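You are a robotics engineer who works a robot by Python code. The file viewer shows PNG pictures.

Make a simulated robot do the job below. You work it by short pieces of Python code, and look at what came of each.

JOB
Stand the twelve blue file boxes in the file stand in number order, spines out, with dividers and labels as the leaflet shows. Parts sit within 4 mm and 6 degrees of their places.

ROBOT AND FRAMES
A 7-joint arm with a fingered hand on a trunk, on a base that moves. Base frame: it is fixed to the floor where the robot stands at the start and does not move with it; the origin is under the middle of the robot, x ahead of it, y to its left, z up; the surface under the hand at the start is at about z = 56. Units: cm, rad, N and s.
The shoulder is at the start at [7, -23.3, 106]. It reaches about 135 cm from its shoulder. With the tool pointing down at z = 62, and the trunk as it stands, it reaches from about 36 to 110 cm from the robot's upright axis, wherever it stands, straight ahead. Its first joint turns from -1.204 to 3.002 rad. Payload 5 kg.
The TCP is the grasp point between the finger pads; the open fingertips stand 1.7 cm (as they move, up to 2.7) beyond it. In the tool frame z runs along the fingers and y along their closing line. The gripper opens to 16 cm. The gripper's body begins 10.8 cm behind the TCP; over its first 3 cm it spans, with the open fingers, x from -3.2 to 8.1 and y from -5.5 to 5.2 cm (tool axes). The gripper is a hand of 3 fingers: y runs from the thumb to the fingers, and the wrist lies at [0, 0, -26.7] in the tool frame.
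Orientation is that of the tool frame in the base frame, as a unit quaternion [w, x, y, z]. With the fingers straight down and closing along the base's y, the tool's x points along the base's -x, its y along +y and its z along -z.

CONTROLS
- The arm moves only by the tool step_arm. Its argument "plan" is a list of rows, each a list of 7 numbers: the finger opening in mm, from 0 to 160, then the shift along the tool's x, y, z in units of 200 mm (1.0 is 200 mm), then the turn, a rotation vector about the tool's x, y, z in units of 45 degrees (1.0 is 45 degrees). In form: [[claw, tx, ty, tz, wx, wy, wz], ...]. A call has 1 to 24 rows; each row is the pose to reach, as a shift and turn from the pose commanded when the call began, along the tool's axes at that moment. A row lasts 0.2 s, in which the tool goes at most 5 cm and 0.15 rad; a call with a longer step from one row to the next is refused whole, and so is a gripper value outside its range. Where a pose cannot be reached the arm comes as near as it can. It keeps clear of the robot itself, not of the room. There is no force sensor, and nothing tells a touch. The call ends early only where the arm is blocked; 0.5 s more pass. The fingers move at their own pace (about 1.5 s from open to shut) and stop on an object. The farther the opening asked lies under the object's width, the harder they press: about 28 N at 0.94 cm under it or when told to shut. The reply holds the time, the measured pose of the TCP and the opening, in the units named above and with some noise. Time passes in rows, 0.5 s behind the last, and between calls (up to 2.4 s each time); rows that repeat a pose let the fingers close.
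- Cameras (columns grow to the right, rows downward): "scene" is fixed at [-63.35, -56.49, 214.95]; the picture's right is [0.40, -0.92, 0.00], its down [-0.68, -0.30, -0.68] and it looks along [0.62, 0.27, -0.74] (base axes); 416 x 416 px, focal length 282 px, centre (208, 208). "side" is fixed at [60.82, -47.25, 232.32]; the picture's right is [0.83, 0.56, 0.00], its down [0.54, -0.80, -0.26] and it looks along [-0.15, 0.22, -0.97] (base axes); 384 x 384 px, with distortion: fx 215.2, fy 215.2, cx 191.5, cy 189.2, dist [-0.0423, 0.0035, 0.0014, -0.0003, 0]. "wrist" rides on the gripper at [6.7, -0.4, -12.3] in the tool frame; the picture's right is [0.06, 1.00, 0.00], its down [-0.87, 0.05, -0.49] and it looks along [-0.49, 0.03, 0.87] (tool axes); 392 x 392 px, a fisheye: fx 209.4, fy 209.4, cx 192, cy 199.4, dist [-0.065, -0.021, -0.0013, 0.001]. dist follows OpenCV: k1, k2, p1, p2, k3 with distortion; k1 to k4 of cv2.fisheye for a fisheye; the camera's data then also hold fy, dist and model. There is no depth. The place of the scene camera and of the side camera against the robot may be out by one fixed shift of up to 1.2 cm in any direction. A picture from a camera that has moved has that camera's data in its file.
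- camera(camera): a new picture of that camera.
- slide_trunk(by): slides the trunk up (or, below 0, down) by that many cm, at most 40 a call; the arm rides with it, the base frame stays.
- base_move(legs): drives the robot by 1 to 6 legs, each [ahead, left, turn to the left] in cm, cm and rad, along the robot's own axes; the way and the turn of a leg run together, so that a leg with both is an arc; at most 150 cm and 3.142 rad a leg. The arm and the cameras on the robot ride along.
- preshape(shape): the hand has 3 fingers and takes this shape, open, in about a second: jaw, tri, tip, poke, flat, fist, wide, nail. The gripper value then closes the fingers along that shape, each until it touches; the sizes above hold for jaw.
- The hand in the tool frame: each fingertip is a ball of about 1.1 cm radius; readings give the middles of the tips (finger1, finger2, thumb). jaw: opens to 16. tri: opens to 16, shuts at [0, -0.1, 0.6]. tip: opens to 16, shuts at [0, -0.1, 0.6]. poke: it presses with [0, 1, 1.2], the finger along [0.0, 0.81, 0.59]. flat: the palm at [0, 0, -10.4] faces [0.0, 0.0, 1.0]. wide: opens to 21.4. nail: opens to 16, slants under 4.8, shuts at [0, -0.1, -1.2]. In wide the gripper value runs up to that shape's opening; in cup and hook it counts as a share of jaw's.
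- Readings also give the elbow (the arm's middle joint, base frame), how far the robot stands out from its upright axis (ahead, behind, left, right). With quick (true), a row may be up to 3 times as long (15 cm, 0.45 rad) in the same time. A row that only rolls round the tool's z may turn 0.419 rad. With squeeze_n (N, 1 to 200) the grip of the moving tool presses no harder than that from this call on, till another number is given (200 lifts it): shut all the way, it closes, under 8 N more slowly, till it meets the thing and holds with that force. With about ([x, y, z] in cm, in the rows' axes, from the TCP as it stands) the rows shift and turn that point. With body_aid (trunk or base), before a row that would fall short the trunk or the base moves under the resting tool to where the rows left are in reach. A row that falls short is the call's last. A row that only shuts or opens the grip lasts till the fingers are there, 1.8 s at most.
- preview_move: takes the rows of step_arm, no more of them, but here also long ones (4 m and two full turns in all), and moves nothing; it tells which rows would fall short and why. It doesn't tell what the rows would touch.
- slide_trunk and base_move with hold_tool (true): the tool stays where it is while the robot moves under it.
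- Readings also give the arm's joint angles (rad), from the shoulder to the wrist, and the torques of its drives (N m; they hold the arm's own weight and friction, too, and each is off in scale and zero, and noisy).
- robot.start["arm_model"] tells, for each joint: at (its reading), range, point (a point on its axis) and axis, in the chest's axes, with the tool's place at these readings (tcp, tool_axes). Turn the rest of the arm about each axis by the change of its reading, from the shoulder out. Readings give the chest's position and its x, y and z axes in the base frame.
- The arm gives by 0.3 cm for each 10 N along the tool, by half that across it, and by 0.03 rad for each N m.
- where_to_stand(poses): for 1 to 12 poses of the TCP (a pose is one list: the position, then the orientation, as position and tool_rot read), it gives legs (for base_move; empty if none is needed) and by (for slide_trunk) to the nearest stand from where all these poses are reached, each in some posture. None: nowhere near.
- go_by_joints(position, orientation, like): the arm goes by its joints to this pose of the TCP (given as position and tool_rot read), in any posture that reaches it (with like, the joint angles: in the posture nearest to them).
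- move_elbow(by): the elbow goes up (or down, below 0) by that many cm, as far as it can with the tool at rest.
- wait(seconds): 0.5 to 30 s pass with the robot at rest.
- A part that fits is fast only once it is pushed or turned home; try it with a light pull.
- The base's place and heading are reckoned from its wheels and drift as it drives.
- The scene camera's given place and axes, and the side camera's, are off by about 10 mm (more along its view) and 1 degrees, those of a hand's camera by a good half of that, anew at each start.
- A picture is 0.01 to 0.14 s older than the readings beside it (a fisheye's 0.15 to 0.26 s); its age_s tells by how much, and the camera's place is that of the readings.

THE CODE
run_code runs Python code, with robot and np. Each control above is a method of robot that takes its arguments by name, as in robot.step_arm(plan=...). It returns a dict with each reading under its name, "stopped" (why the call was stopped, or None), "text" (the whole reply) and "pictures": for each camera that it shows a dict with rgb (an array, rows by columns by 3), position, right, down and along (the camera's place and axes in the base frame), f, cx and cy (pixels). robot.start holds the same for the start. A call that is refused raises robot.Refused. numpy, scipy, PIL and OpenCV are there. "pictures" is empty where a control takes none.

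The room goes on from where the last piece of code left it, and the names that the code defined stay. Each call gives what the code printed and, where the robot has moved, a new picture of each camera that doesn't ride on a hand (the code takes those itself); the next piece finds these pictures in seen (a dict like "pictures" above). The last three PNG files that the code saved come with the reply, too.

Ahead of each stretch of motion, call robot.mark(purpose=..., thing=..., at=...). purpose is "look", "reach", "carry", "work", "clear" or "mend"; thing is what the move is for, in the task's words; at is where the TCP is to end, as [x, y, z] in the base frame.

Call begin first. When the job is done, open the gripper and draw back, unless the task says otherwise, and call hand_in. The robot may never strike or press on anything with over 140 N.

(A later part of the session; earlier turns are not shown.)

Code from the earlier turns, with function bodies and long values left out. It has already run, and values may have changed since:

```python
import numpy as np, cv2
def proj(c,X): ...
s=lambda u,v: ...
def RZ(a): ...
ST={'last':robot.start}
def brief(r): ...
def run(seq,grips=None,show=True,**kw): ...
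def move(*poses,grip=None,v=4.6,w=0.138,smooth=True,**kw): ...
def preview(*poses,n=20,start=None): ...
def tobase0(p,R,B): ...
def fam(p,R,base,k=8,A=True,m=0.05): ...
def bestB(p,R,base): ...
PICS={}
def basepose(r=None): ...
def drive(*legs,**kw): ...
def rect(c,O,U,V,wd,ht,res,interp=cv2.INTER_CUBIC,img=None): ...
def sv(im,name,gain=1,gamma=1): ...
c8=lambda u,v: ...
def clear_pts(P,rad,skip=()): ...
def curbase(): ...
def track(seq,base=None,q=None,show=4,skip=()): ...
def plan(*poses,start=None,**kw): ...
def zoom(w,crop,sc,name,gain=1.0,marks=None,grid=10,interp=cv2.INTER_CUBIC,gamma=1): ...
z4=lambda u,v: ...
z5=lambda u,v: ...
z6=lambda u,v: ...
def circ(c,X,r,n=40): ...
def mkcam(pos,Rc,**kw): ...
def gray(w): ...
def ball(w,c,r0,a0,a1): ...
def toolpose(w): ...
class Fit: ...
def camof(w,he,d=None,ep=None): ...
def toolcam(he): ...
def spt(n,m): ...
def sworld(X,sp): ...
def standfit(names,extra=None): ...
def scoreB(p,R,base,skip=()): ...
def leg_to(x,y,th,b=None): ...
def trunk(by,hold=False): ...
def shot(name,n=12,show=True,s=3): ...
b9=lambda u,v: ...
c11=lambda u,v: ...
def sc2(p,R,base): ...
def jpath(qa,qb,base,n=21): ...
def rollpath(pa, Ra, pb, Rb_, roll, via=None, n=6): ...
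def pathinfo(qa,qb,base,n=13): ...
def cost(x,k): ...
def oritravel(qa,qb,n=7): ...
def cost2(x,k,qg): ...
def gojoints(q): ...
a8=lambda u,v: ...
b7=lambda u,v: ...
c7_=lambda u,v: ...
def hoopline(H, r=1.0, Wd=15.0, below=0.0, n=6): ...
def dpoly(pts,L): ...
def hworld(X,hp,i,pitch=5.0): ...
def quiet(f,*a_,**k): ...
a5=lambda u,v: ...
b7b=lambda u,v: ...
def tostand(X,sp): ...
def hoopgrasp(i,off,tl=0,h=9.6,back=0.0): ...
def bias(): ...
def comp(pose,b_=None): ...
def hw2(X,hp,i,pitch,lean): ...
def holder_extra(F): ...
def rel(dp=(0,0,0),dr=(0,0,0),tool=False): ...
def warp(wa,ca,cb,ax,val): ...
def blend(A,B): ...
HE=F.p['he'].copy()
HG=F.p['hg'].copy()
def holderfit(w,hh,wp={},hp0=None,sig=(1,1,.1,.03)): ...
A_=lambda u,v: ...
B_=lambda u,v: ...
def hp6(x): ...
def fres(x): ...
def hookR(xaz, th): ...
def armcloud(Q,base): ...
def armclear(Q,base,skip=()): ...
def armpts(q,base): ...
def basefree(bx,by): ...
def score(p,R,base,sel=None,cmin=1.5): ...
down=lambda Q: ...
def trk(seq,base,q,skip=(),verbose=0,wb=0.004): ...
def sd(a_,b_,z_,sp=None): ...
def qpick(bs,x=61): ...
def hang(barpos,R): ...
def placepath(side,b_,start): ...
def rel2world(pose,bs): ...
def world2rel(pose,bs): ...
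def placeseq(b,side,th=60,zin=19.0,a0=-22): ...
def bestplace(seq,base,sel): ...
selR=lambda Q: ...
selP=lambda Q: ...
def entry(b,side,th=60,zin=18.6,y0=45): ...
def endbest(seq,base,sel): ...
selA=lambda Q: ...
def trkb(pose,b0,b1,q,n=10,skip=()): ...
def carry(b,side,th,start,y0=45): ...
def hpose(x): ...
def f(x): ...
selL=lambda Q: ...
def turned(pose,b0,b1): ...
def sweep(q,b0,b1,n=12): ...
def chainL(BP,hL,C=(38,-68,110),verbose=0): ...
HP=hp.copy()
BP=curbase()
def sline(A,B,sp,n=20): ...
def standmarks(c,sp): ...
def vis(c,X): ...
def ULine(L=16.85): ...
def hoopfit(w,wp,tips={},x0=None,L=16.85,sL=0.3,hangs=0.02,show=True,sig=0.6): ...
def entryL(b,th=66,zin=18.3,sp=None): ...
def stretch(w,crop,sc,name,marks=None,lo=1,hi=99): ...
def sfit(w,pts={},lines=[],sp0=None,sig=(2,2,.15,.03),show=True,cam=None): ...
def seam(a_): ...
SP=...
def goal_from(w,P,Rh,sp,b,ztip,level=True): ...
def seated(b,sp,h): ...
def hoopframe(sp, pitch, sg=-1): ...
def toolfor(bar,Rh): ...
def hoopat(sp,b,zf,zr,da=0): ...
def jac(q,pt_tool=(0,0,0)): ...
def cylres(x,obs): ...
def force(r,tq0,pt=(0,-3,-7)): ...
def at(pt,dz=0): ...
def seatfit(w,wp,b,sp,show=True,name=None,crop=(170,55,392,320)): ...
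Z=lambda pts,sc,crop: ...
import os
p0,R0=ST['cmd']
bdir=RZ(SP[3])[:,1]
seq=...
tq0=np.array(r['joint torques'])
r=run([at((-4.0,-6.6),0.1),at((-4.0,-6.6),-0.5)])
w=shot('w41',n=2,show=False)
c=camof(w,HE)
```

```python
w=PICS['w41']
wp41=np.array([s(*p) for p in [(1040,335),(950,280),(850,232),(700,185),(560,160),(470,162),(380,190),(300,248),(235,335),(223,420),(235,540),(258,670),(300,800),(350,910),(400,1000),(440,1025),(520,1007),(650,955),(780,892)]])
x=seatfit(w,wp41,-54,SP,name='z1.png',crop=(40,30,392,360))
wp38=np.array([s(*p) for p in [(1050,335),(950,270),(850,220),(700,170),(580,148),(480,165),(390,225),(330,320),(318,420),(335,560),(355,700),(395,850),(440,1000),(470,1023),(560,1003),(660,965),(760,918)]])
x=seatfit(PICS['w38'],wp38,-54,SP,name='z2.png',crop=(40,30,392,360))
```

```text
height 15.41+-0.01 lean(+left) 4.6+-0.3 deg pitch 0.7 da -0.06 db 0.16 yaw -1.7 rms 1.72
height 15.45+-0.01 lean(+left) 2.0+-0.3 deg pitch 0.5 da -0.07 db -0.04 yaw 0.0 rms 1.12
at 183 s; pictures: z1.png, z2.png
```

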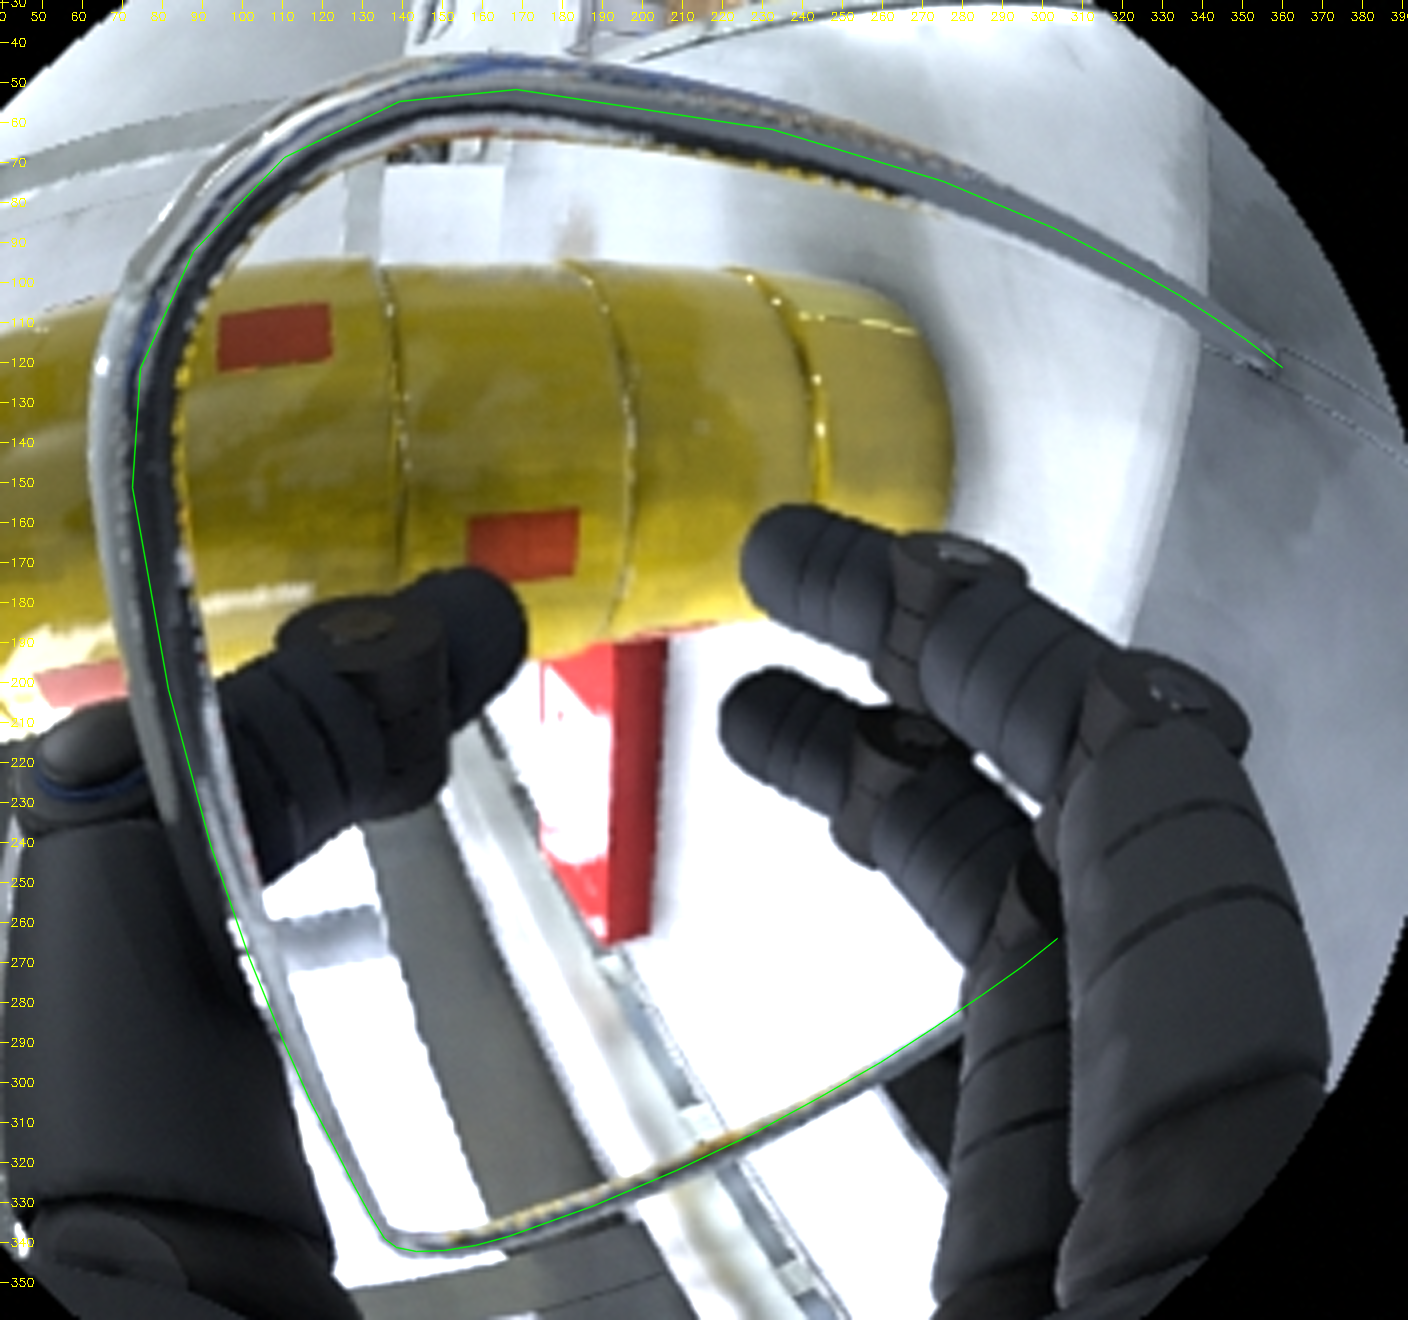

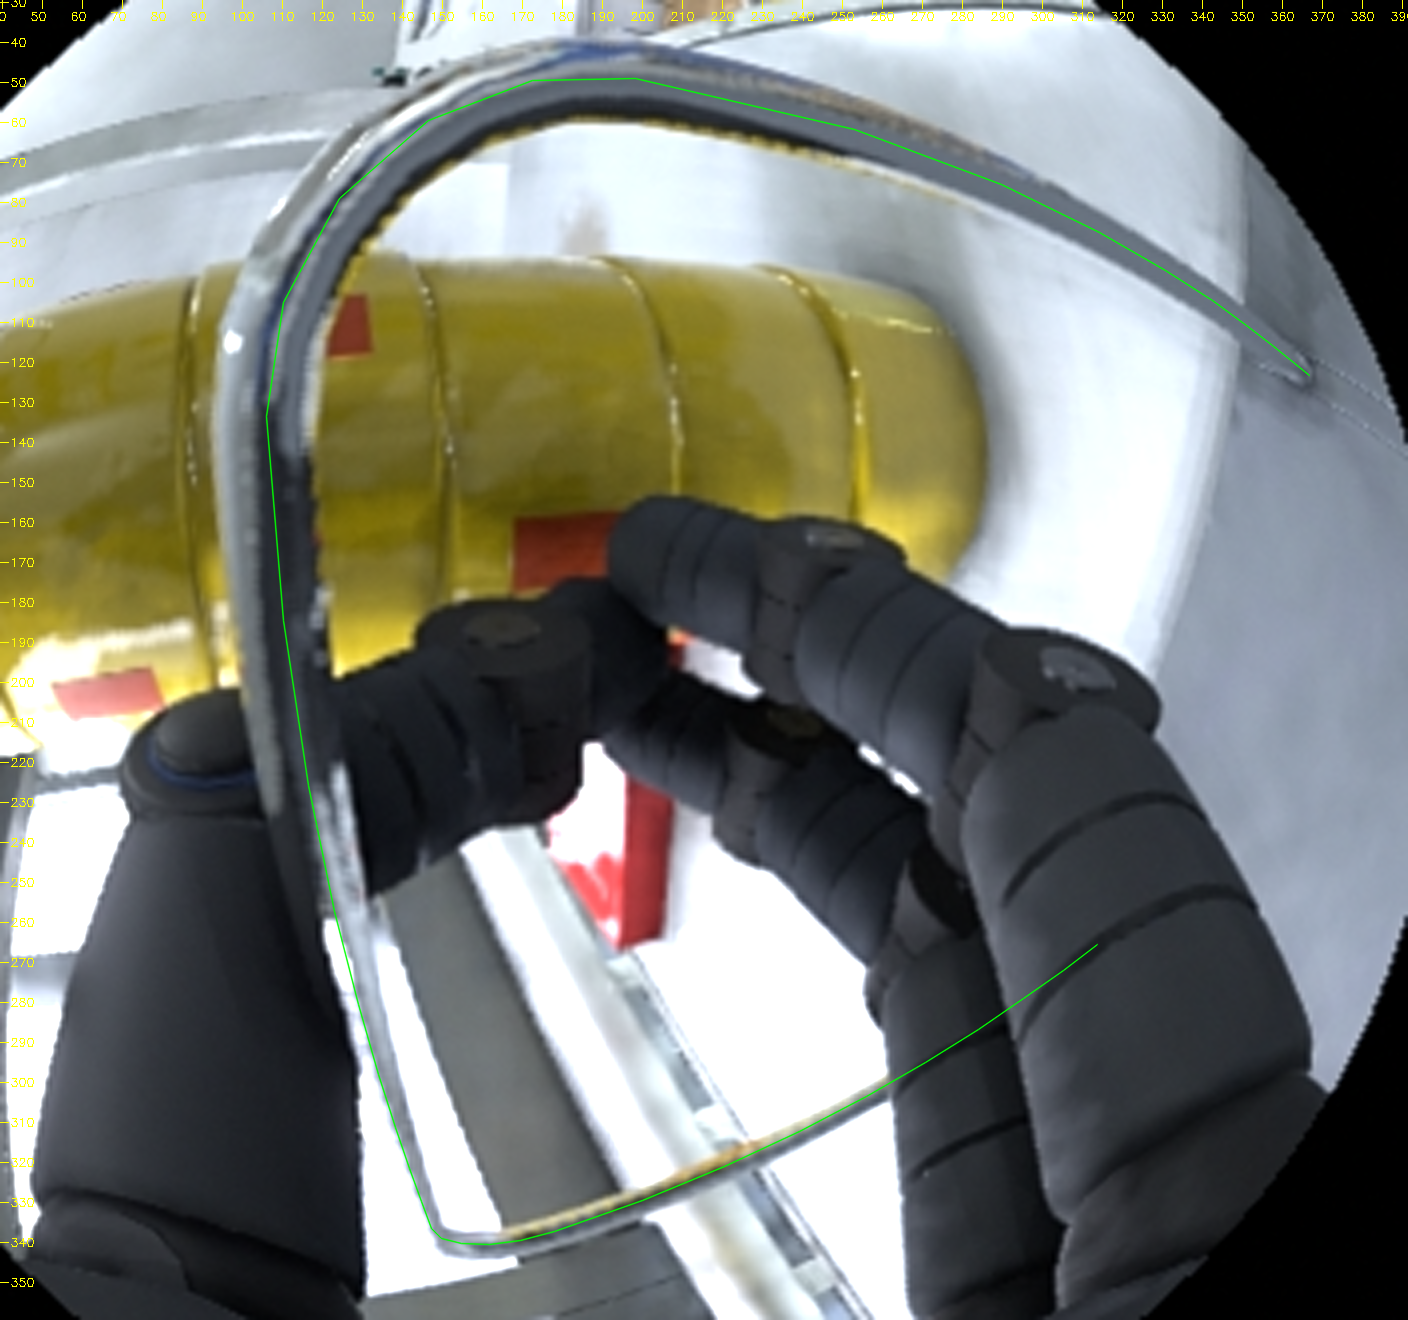

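```python
p0,R0=ST['cmd']
r=run([(p0-0.45*bdir+[0,0,-0.2],R0),(p0-0.85*bdir+[0,0,-0.55],R0),(p0-0.9*bdir+[0,0,-1.0],R0)]); print(force(r,tq0),r['fingertips'])
w=shot('w42',n=2,show=False); c=camof(w,HE)
zoom(w,(0,0,392,392),3,'z1.png',gain=1.6,marks=[(vis(c,seated(-54,SP,15.45)),(0,255,0),1)],grid=20)
```

```text
t 184.0 stop None pos [97.34, 3.55, 101.17] open 3.37 q [1.972, 0.757, 0.951, 1.471, 0.798, 1.037, 1.819] elbow [50.84, 47.19, 101.1] base [-0.24, -9.32, 1.828] chest [-0.16, -9.25, 83.9]
  err [0.07 0.16 1.2 ] [2.93 0.35 0.05]
(array([ -4.1,   1.5, -43. ]), array([ 5. , 11.2, 25.4,  9.2,  7.7, -1.7,  0.1])) [[1.51, 2.67, 0.6], [-1.52, 2.63, 0.61], [-0.01, -2.82, 0.4]]
at 184 s; pictures: scene, side, z1.png
```

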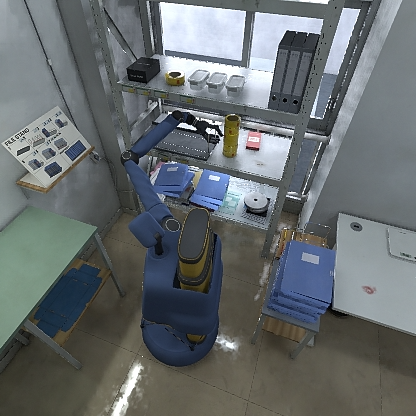

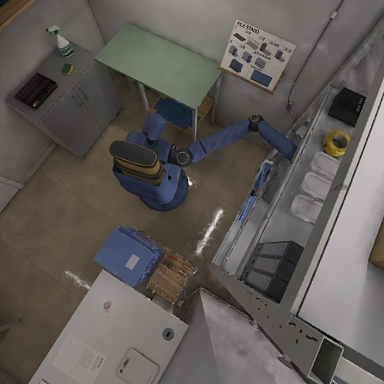

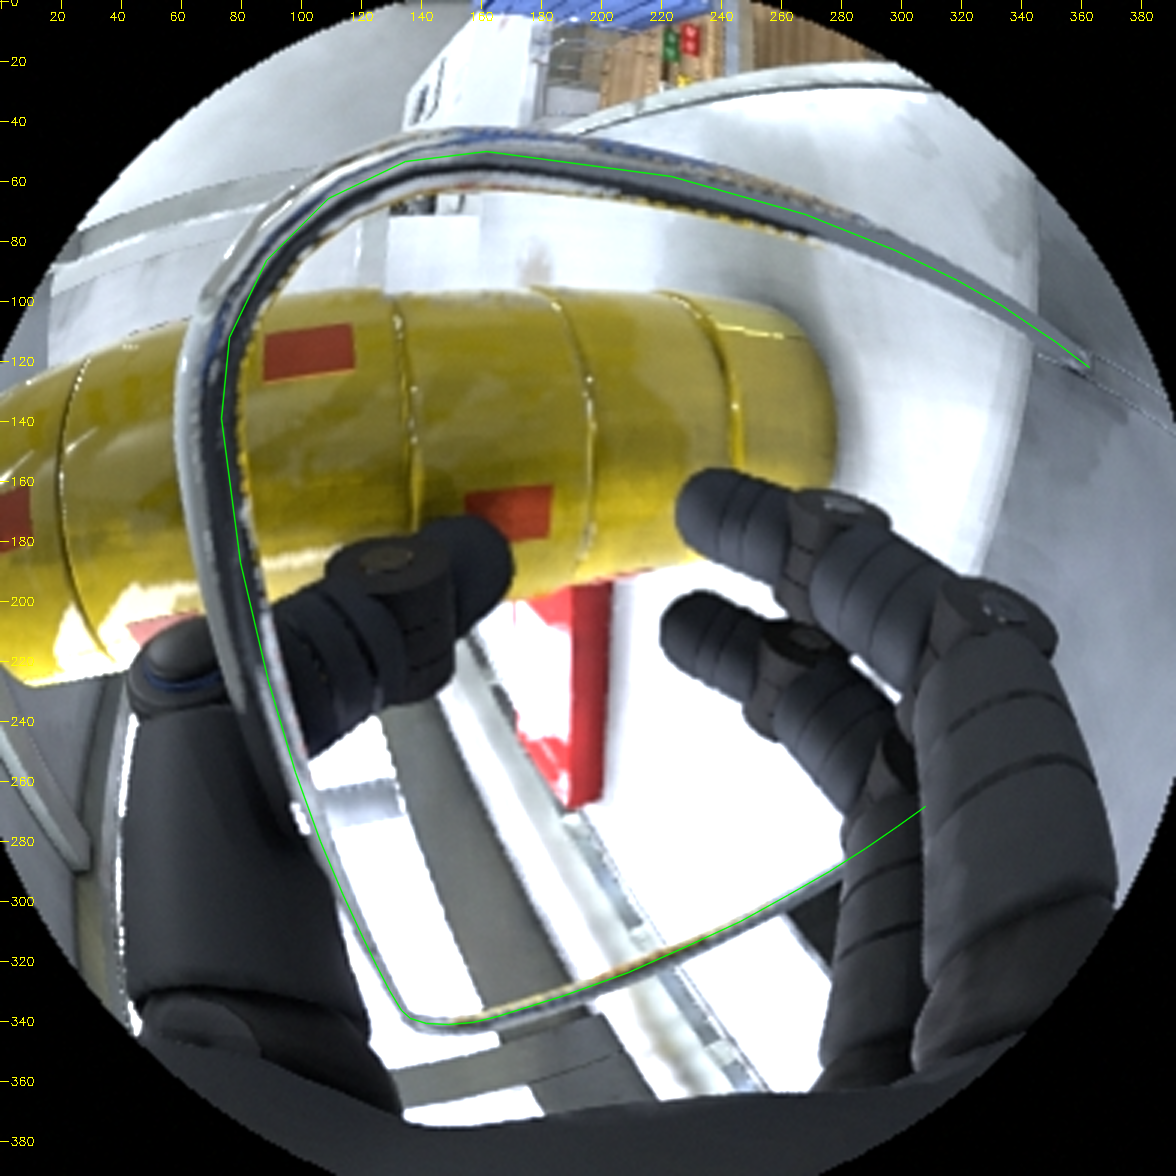

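```python
barS=sworld([7.5,-54,15.45],SP)
robot.mark(purpose='work',thing='divider',at=[float(x) for x in at((3.5,-3.0),0.45)[0]])
p0,R0=ST['cmd']
r=run([(p0+[0,0,1.6],R0),(p0+[0,0,3.0],R0),at((0.5,-5.0)),at((3.5,-3.0),-0.7)]); tq1=np.array(r['joint torques'])
wa=shot('w43a',n=2,show=False); ca=camof(wa,HE)
r=run([at((3.5,-3.0),0.0),at((3.5,-3.0),0.5)]); print(force(r,tq1,(0,3.5,-3)),r['fingertips'])
w=shot('w43',n=2,show=False); c=camof(w,HE)
zoom(wa,(170,55,392,330),4,'z1.png',gain=1.6,marks=[(proj(ca,seated(-54,SP,15.45)),(0,255,0),1),(proj(ca,seated(-54,SP,15.95)),(255,0,255),1)])
zoom(w,(170,55,392,330),4,'z2.png',gain=1.6,marks=[(proj(c,seated(-54,SP,15.45)),(0,255,0),1),(proj(c,seated(-54,SP,15.95)),(255,0,255),1)])
```

```text
t 185.3 stop None pos [97.34, 4.71, 108.89] open 3.18 q [2.044, 0.745, 0.843, 1.386, 0.791, 1.115, 1.758] elbow [50.75, 46.38, 104.06] base [-0.25, -9.32, 1.828] chest [0.22, -9.26, 83.93]
  err [ 0.16 -0.1  -0.13] [-0.07  0.37  0.08]
t 186.0 stop None pos [97.51, 4.77, 110.08] open 3.2 q [2.059, 0.75, 0.815, 1.361, 0.815, 1.126, 1.772] elbow [50.9, 45.83, 104.48] base [-0.24, -9.32, 1.828] chest [0.12, -9.06, 83.74]
  err [ 0.33 -0.04 -0.14] [-0.22  0.37  0.08]
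(array([-0.9,  3.1,  0.1]), array([-2.1, -1.8,  0.4, -0.8, -0.1,  0.1, -0. ])) [[1.51, 2.67, 0.6], [-1.52, 2.63, 0.61], [-0.01, -2.72, 0.37]]
at 186 s; pictures: scene, side, z1.png, z2.png
```

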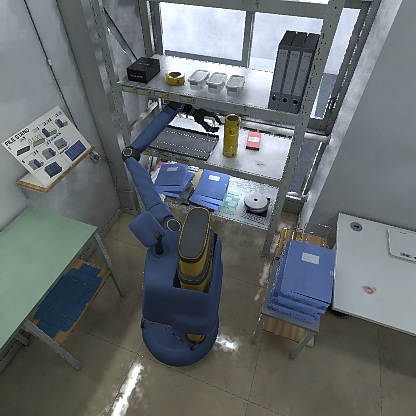

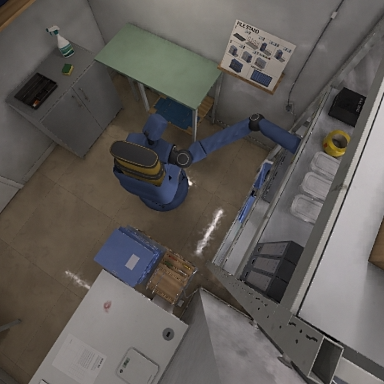

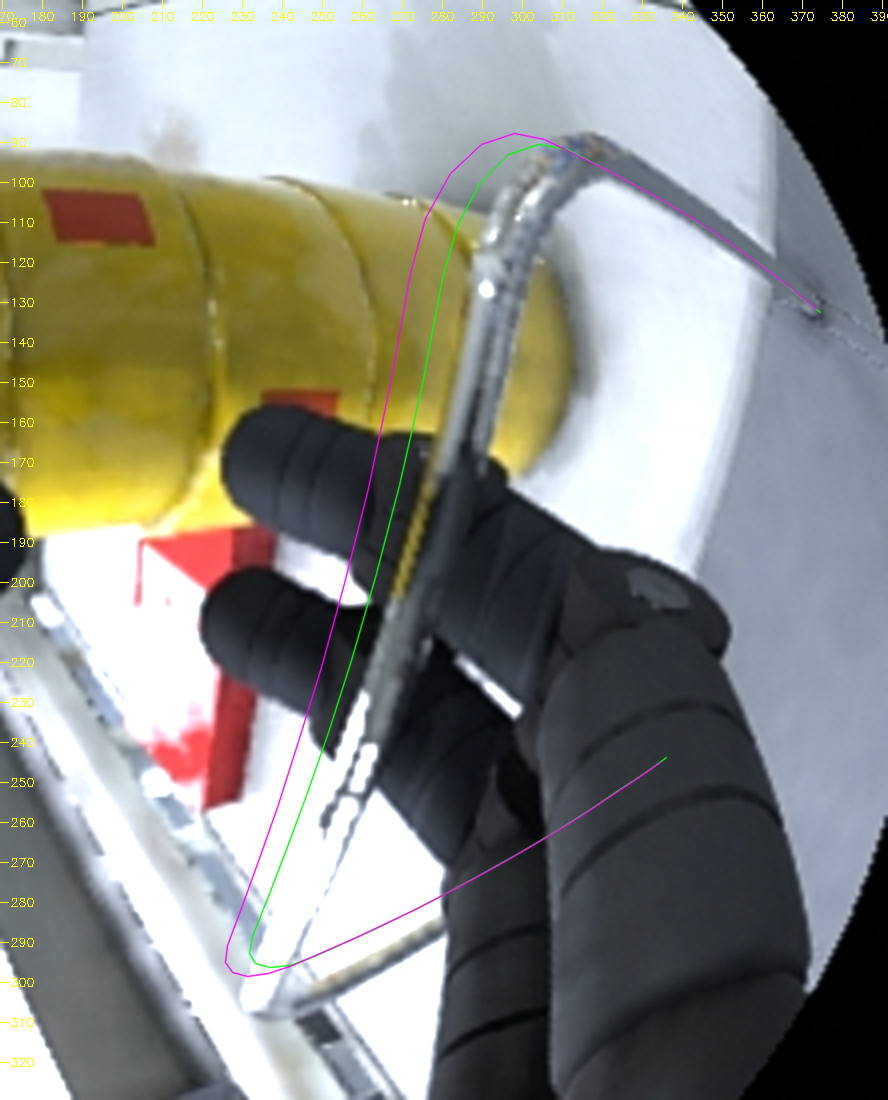

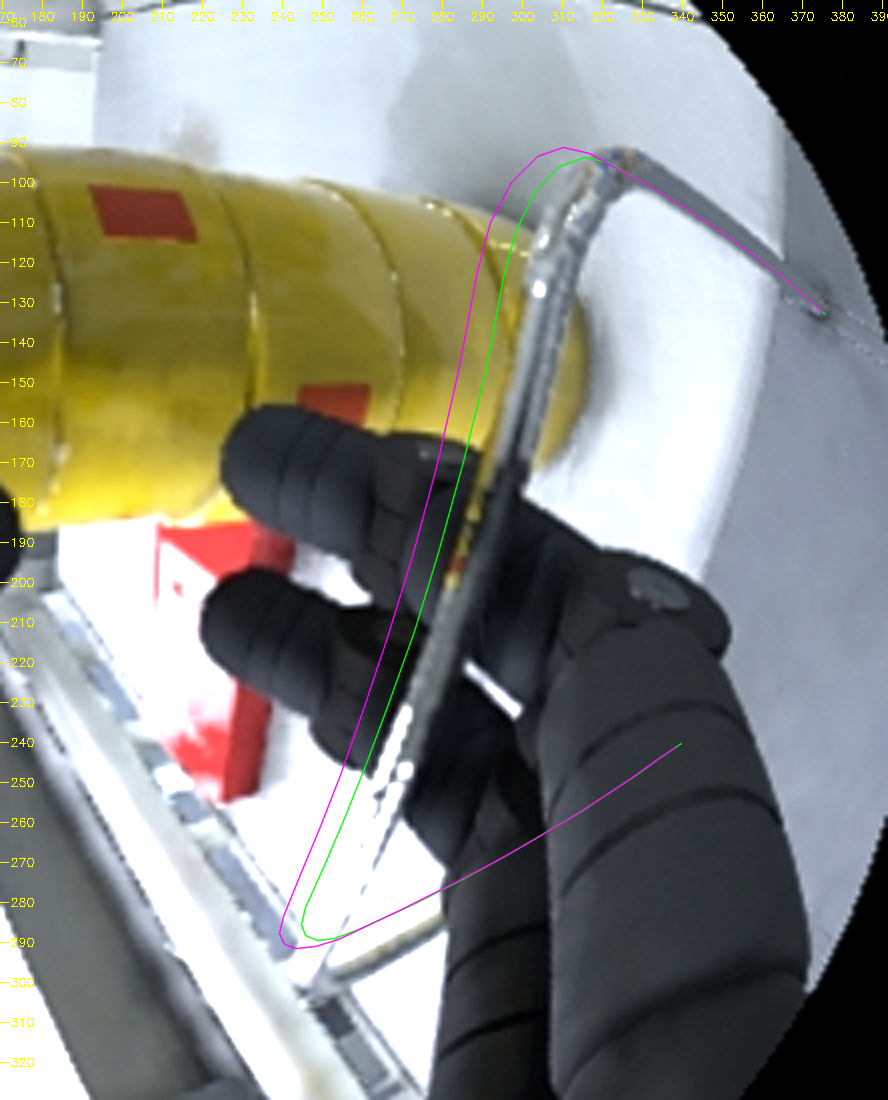

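```python
SEAT=np.array([-0.1,1.31,-1.92])
barL=sworld([7.5,-53.1,15.45],SP); p0,R0=ST['cmd']
def atb(bar,pt,R): return (bar-R@np.array([0,pt[0],pt[1]]),R)
E=hang(sd(-25,-42,18.6,SP),hookR(183.9,66))
robot.mark(purpose='clear',thing='divider',at=[float(x) for x in E[0]])
o1=atb(barL,(0.6,-3.2),R0); o2=atb(barL,(0,0.5),R0); o3=atb(barL,(0,4.5),R0)
seq=plan(o1,o2,o3,v=2.6,ease=(True,False))+plan((o3[0]+RZ(SP[3])@[-8,3,0.5],R0),E,start=o3,ease=(False,True))
o=trk(seq,curbase(),ST['last']['joint angles']); print(o['m'],o['cl'],o['q'],sweep(o['q'],curbase(),BP))
run(seq,30)
robot.mark(purpose='reach',thing='divider',at=[56,-78,73])
drive([0,0,0.46-basepose()[2]])
bar=hw2([7.5,0,14.25],HP,1,5,0)[0]; RK=hookR(93.5,25); G=bar-RK@[0,0,-1.3]; HOV=(G-8*RK[:,2],RK)
seq=plan(([56,-73,98],hookR(97,45)),HOV); o=trk(seq,curbase(),ST['last']['joint angles']); print(o['m'],o['cl'],o['q'])
run(seq,28)
w=shot('w44',n=4); c=camof(w,HE)
zoom(w,(100,70,330,240),5,'z1.png',gain=1.4,marks=[(proj(c,hworld([x_,0,0],HP,i)),(255,0,0)) for x_ in (0,15) for i in range(5)]+[(proj(c,hw2(hoopline(HG[0],HG[1]),HP,i,5,0)),(0,255,0),1) for i in (0,1,4)])
```

```text
0.55 (3.3, 'beam', 7) [1.74 0.29 0.72 1.88 0.92 1.26 1.62] (3.4, 'sh1')
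t 189.6 stop None pos [64.35, 16.32, 111.38] open 3.2 q [1.728, 0.316, 0.679, 1.89, 0.96, 1.237, 1.599] elbow [26.4, 58.43, 94.9] base [-0.24, -9.32, 1.828] chest [0.05, -9.12, 83.74]
  err [ 0.43 -0.18  0.26] [-0.42  0.67  0.31]
t 193.3 stop None pos [37.47, -67.76, 111.33] open 3.2 q [1.733, 0.312, 0.681, 1.89, 0.958, 1.239, 1.607] elbow [71.09, -22.26, 95.31] base [-0.5, -9.35, 0.453] chest [0.2, -9.66, 83.76]
  meas-cmd [ 0.16 -0.5   0.21] [0.35 0.11 0.06]
0.39 (5.8, 'wallR', 5) [2.53 0.36 1.67 1.68 0.51 1.2  2.48]
t 196.8 stop None pos [58.57, -78.67, 80.16] open 2.87 q [2.539, 0.34, 1.656, 1.709, 0.504, 1.196, 2.456] elbow [52.44, -34.26, 126.48] base [-0.5, -9.35, 0.453] chest [0.07, -9.79, 83.84]
  err [ 0.03 -0.2   0.08] [0.17 0.17 0.28]
at 197 s; pictures: scene, side, w44.png, z1.png
```

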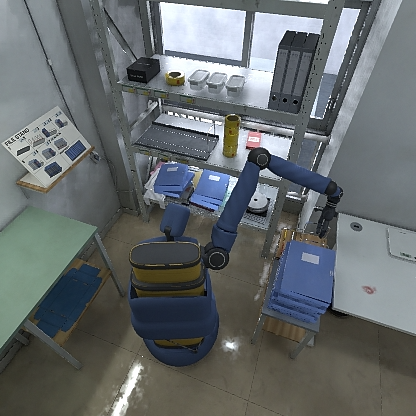

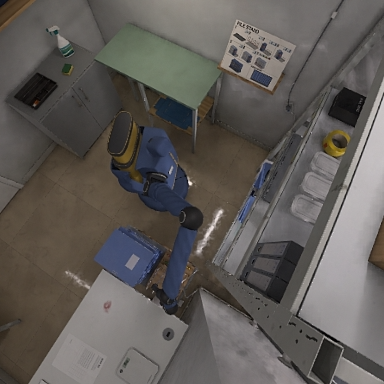

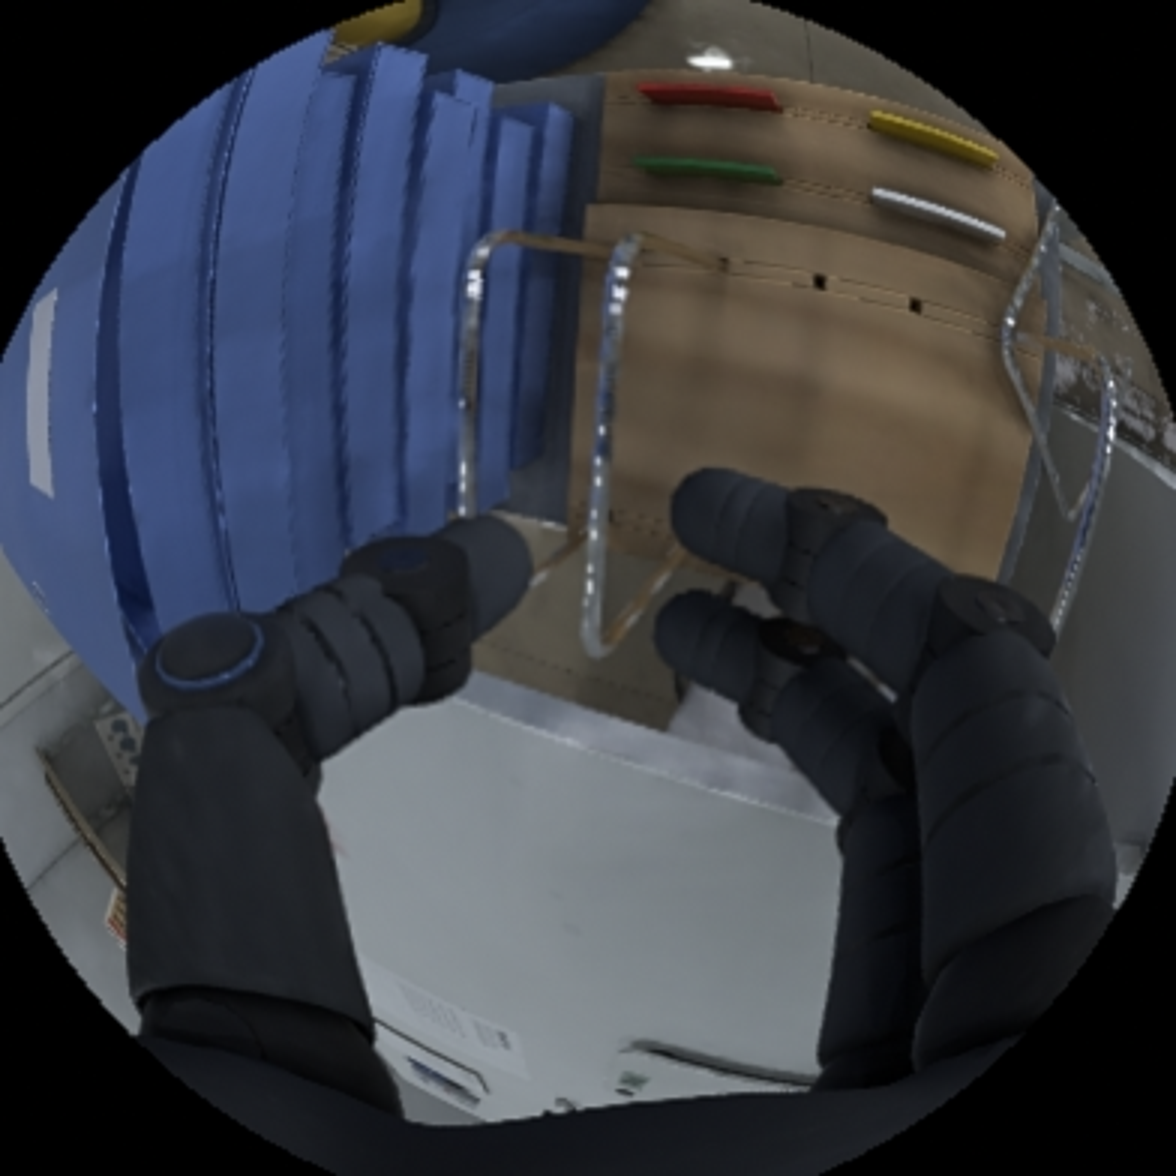

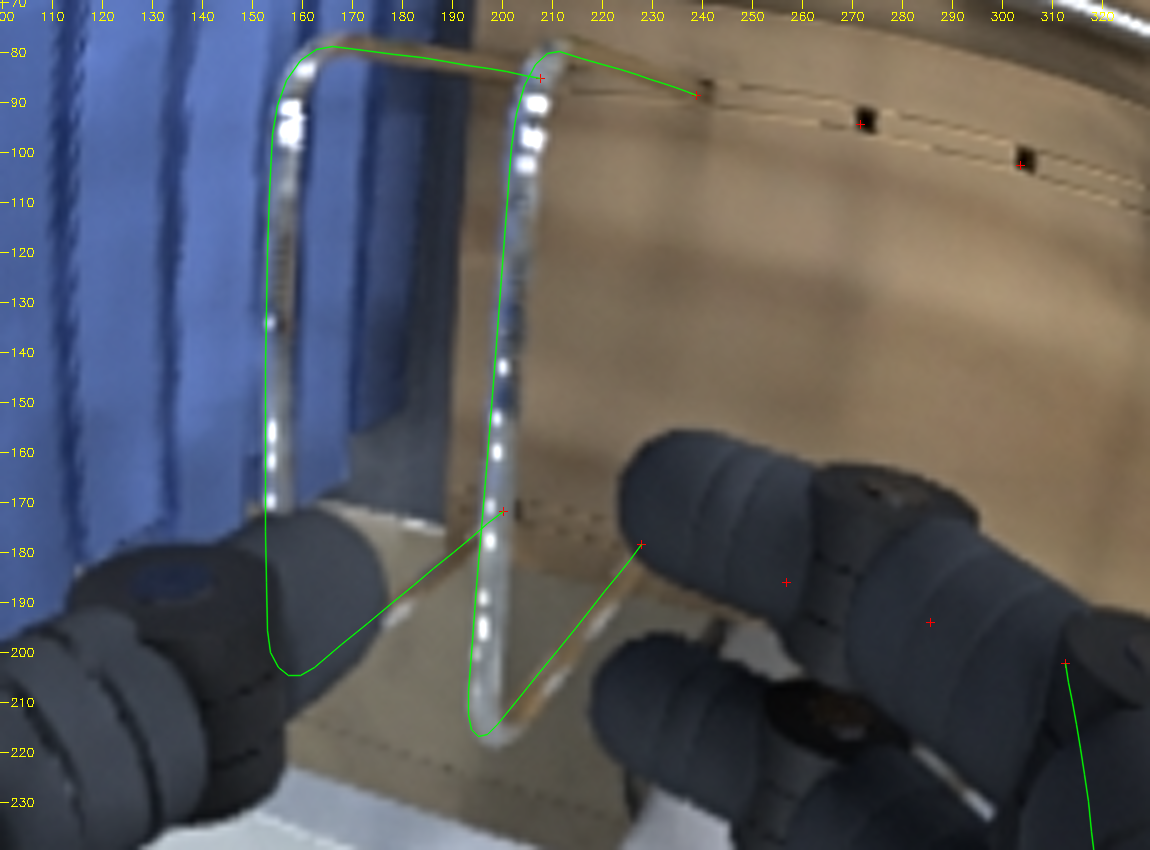

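```python
w=PICS['w44']
hp,lean=holderfit(w,{('F',2):(272.8,93.6),('F',3):(304.8,101.3)},{1:np.array([(206.5,95),(203.5,120),(201,145),(199,170),(197.3,195),(196.5,210)]),0:np.array([(157.5,100),(156.3,125),(155.7,150),(155.5,168)])},sig=(2,2,.1,.02))
HP=hp.copy()
def hookup(bar,RK,b):
    G=bar-RK@[0,0,-1.3]
    robot.mark(purpose='reach',thing='divider',at=[float(x) for x in G])
    S=plan((G,RK),v=3.2); run(S+[S[-1]],list(np.linspace(26,20,len(S)))+[0],squeeze_n=10)
    robot.mark(purpose='carry',thing='divider',at=[float(x) for x in sd(7.5,b,15.5,SP)])
    return G
def liftL(G,RK,bar,th0):
    BPc=curbase(); BLc=(BPc[0],BPc[1],1.82,BPc[3]); Cp=turned(hang(sd(-25,-42,18.9,SP),hookR(183.9,66)),BLc,BPc)
    up=[(G+[0,0,z_],RK) for z_ in (0.7,1.7,3.0,4.8,7.2)]
    S=up+plan(hang([bar[0],-77,94],hookR(96,th0+14)),hang([min(bar[0]-2,54),-73,106],hookR(101,55)),Cp,start=up[-1],v=4.2,w=0.1,ease=(False,True))
    o=trk(S,BPc,ST['last']['joint angles'],skip=('stack',)); print(o['m'],o['cl'],o['q'],sweep(o['q'],BPc,BLc))
    return run(S)
bar=hw2([7.5,0,14.25],hp,1,5,lean[1])[0]; RK=hookR(93.5,25)
G=hookup(bar,RK,-42); r=liftL(G,RK,bar,25)
w=shot('w45',n=2)
```

```text
hp [ 50.47 -71.22  59.71  -1.51] [0.07 0.11 0.1  0.01] lean [-0.01 -0.01  0.    0.    0.  ] res [ 0.2 -0.5  0.3  0.6 -1.2  0.2  0.9  0.7 -0.2 -0.7 -0.5 -0.1  0.1  0.3]
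t 199.3 stop None pos [55.39, -78.64, 72.82] open 0.0 q [2.468, 0.375, 1.658, 1.806, 0.504, 1.045, 2.417] elbow [55.6, -35.08, 123.6] base [-0.5, -9.35, 0.453] chest [0.06, -9.73, 83.75]
  err [-0.07 -0.2   0.03] [0.17 0.17 0.28]
0.42 (6.1, 'sh1', 16) [1.77 0.25 0.77 1.88 0.8  1.28 1.57] (4.3, 'beam')
t 203.3 stop None pos [38.31, -67.55, 111.72] open 0.0 q [1.756, 0.278, 0.71, 1.888, 0.892, 1.253, 1.581] elbow [70.46, -20.29, 96.94] base [-0.49, -9.34, 0.453] chest [0.14, -9.64, 83.93]
  err [ 0.46 -0.34  0.3 ] [ 0.26 -0.04  0.64]
at 204 s; pictures: scene, side, w45.png
```

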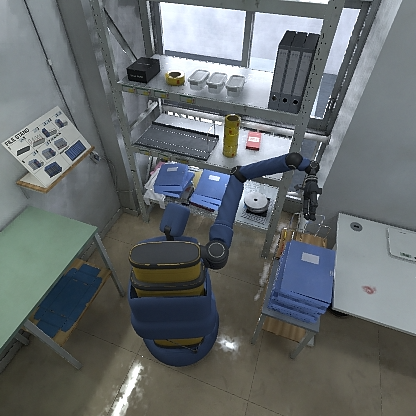

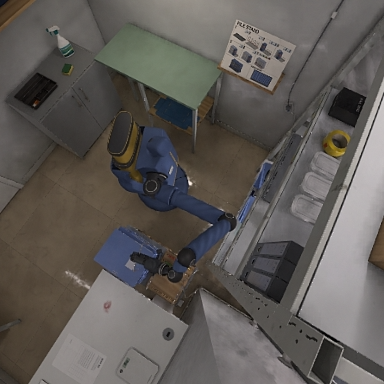

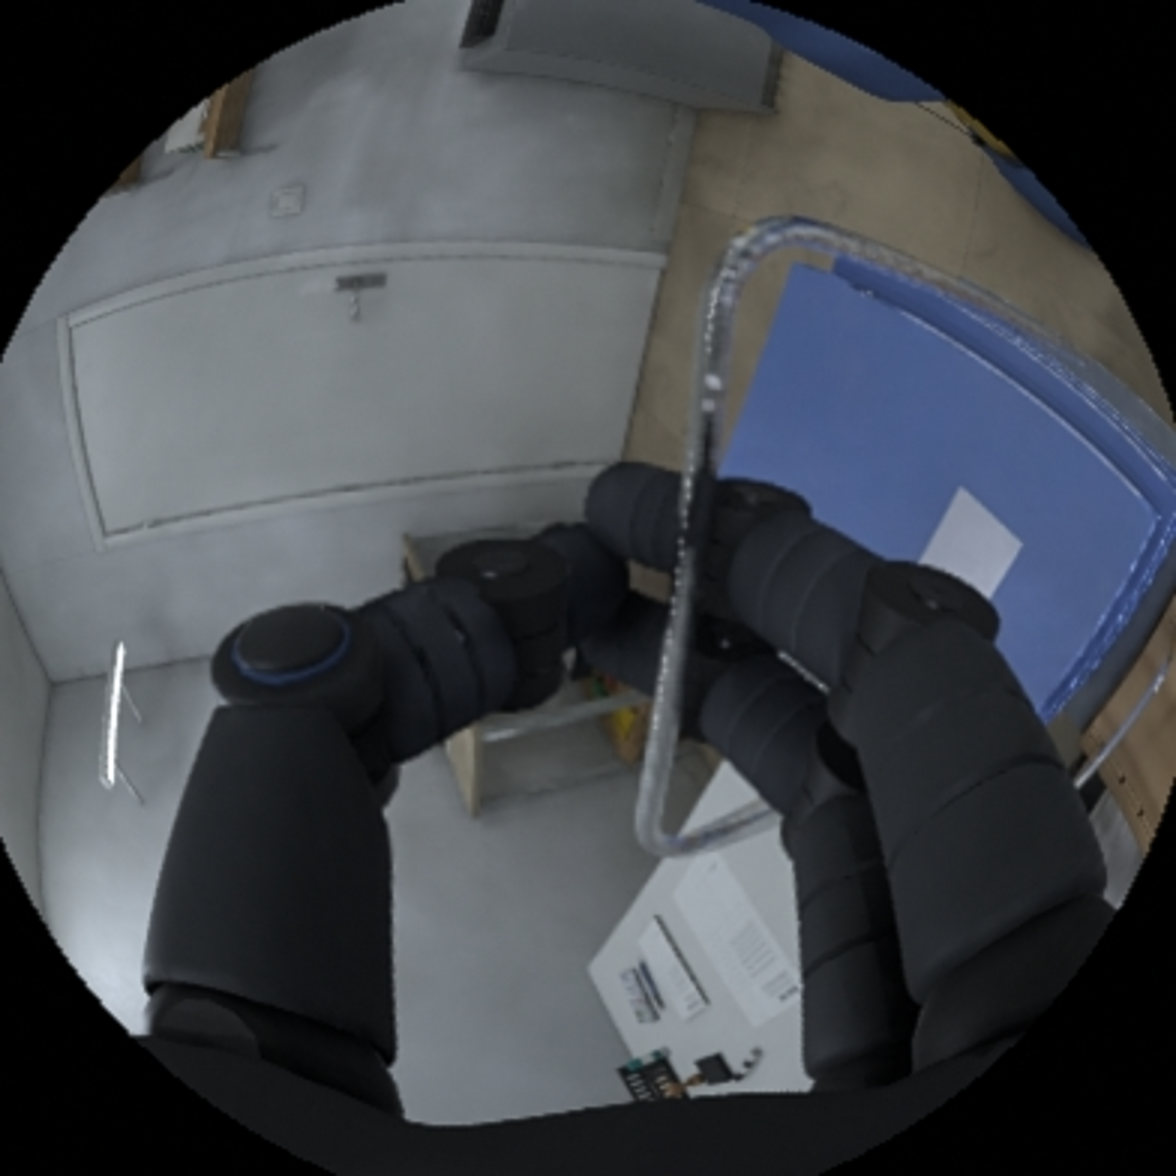

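```python
drive([0,0,1.82-basepose()[2]])
def enterL(b,th=68):
    R=hookR(183.7+1.0,th)
    seq=plan(hang(sd(-8,b,18.9,SP),R),hang(sd(7.5,b,18.9,SP),R),v=3.6)+[hang(sd(7.5,b,z_,SP),R) for z_ in (18.5,18.1)]
    o=trk(seq,curbase(),ST['last']['joint angles']); print(o['m'],o['cl'],o['q'])
    assert o['cl'][0]>0.7
    return run(seq)
enterL(-42)
w=shot('w46',n=6); c=camof(w,HE)
zoom(w,(190,60,392,310),5,'z1.png',gain=1.6,marks=standmarks(c,SP))
stretch(w,(325,100,392,155),16,'z2.png',lo=0.3)
```

```text
t 208.8 stop None pos [63.3, 19.46, 111.6] open 0.0 q [1.754, 0.279, 0.712, 1.888, 0.89, 1.253, 1.581] elbow [21.94, 59.22, 96.14] base [-0.19, -9.28, 1.867] chest [0.03, -9.05, 83.95]
  meas-cmd [ 0.34 -0.1   0.18] [0.1  0.27 0.34]
0.59 (2.1, 'beam', 8) [2.15 0.68 0.99 1.2  0.67 1.41 1.84]
t 212.9 stop None pos [96.55, 18.79, 110.68] open 0.0 q [2.147, 0.661, 0.974, 1.218, 0.658, 1.401, 1.806] elbow [45.21, 47.86, 108.68] base [-0.19, -9.28, 1.865] chest [0.24, -9.15, 83.9]
  err [ 0.16  0.2  -0.02] [0.09 0.44 0.26]
at 215 s; pictures: scene, side, w46.png, z1.png, z2.png
```

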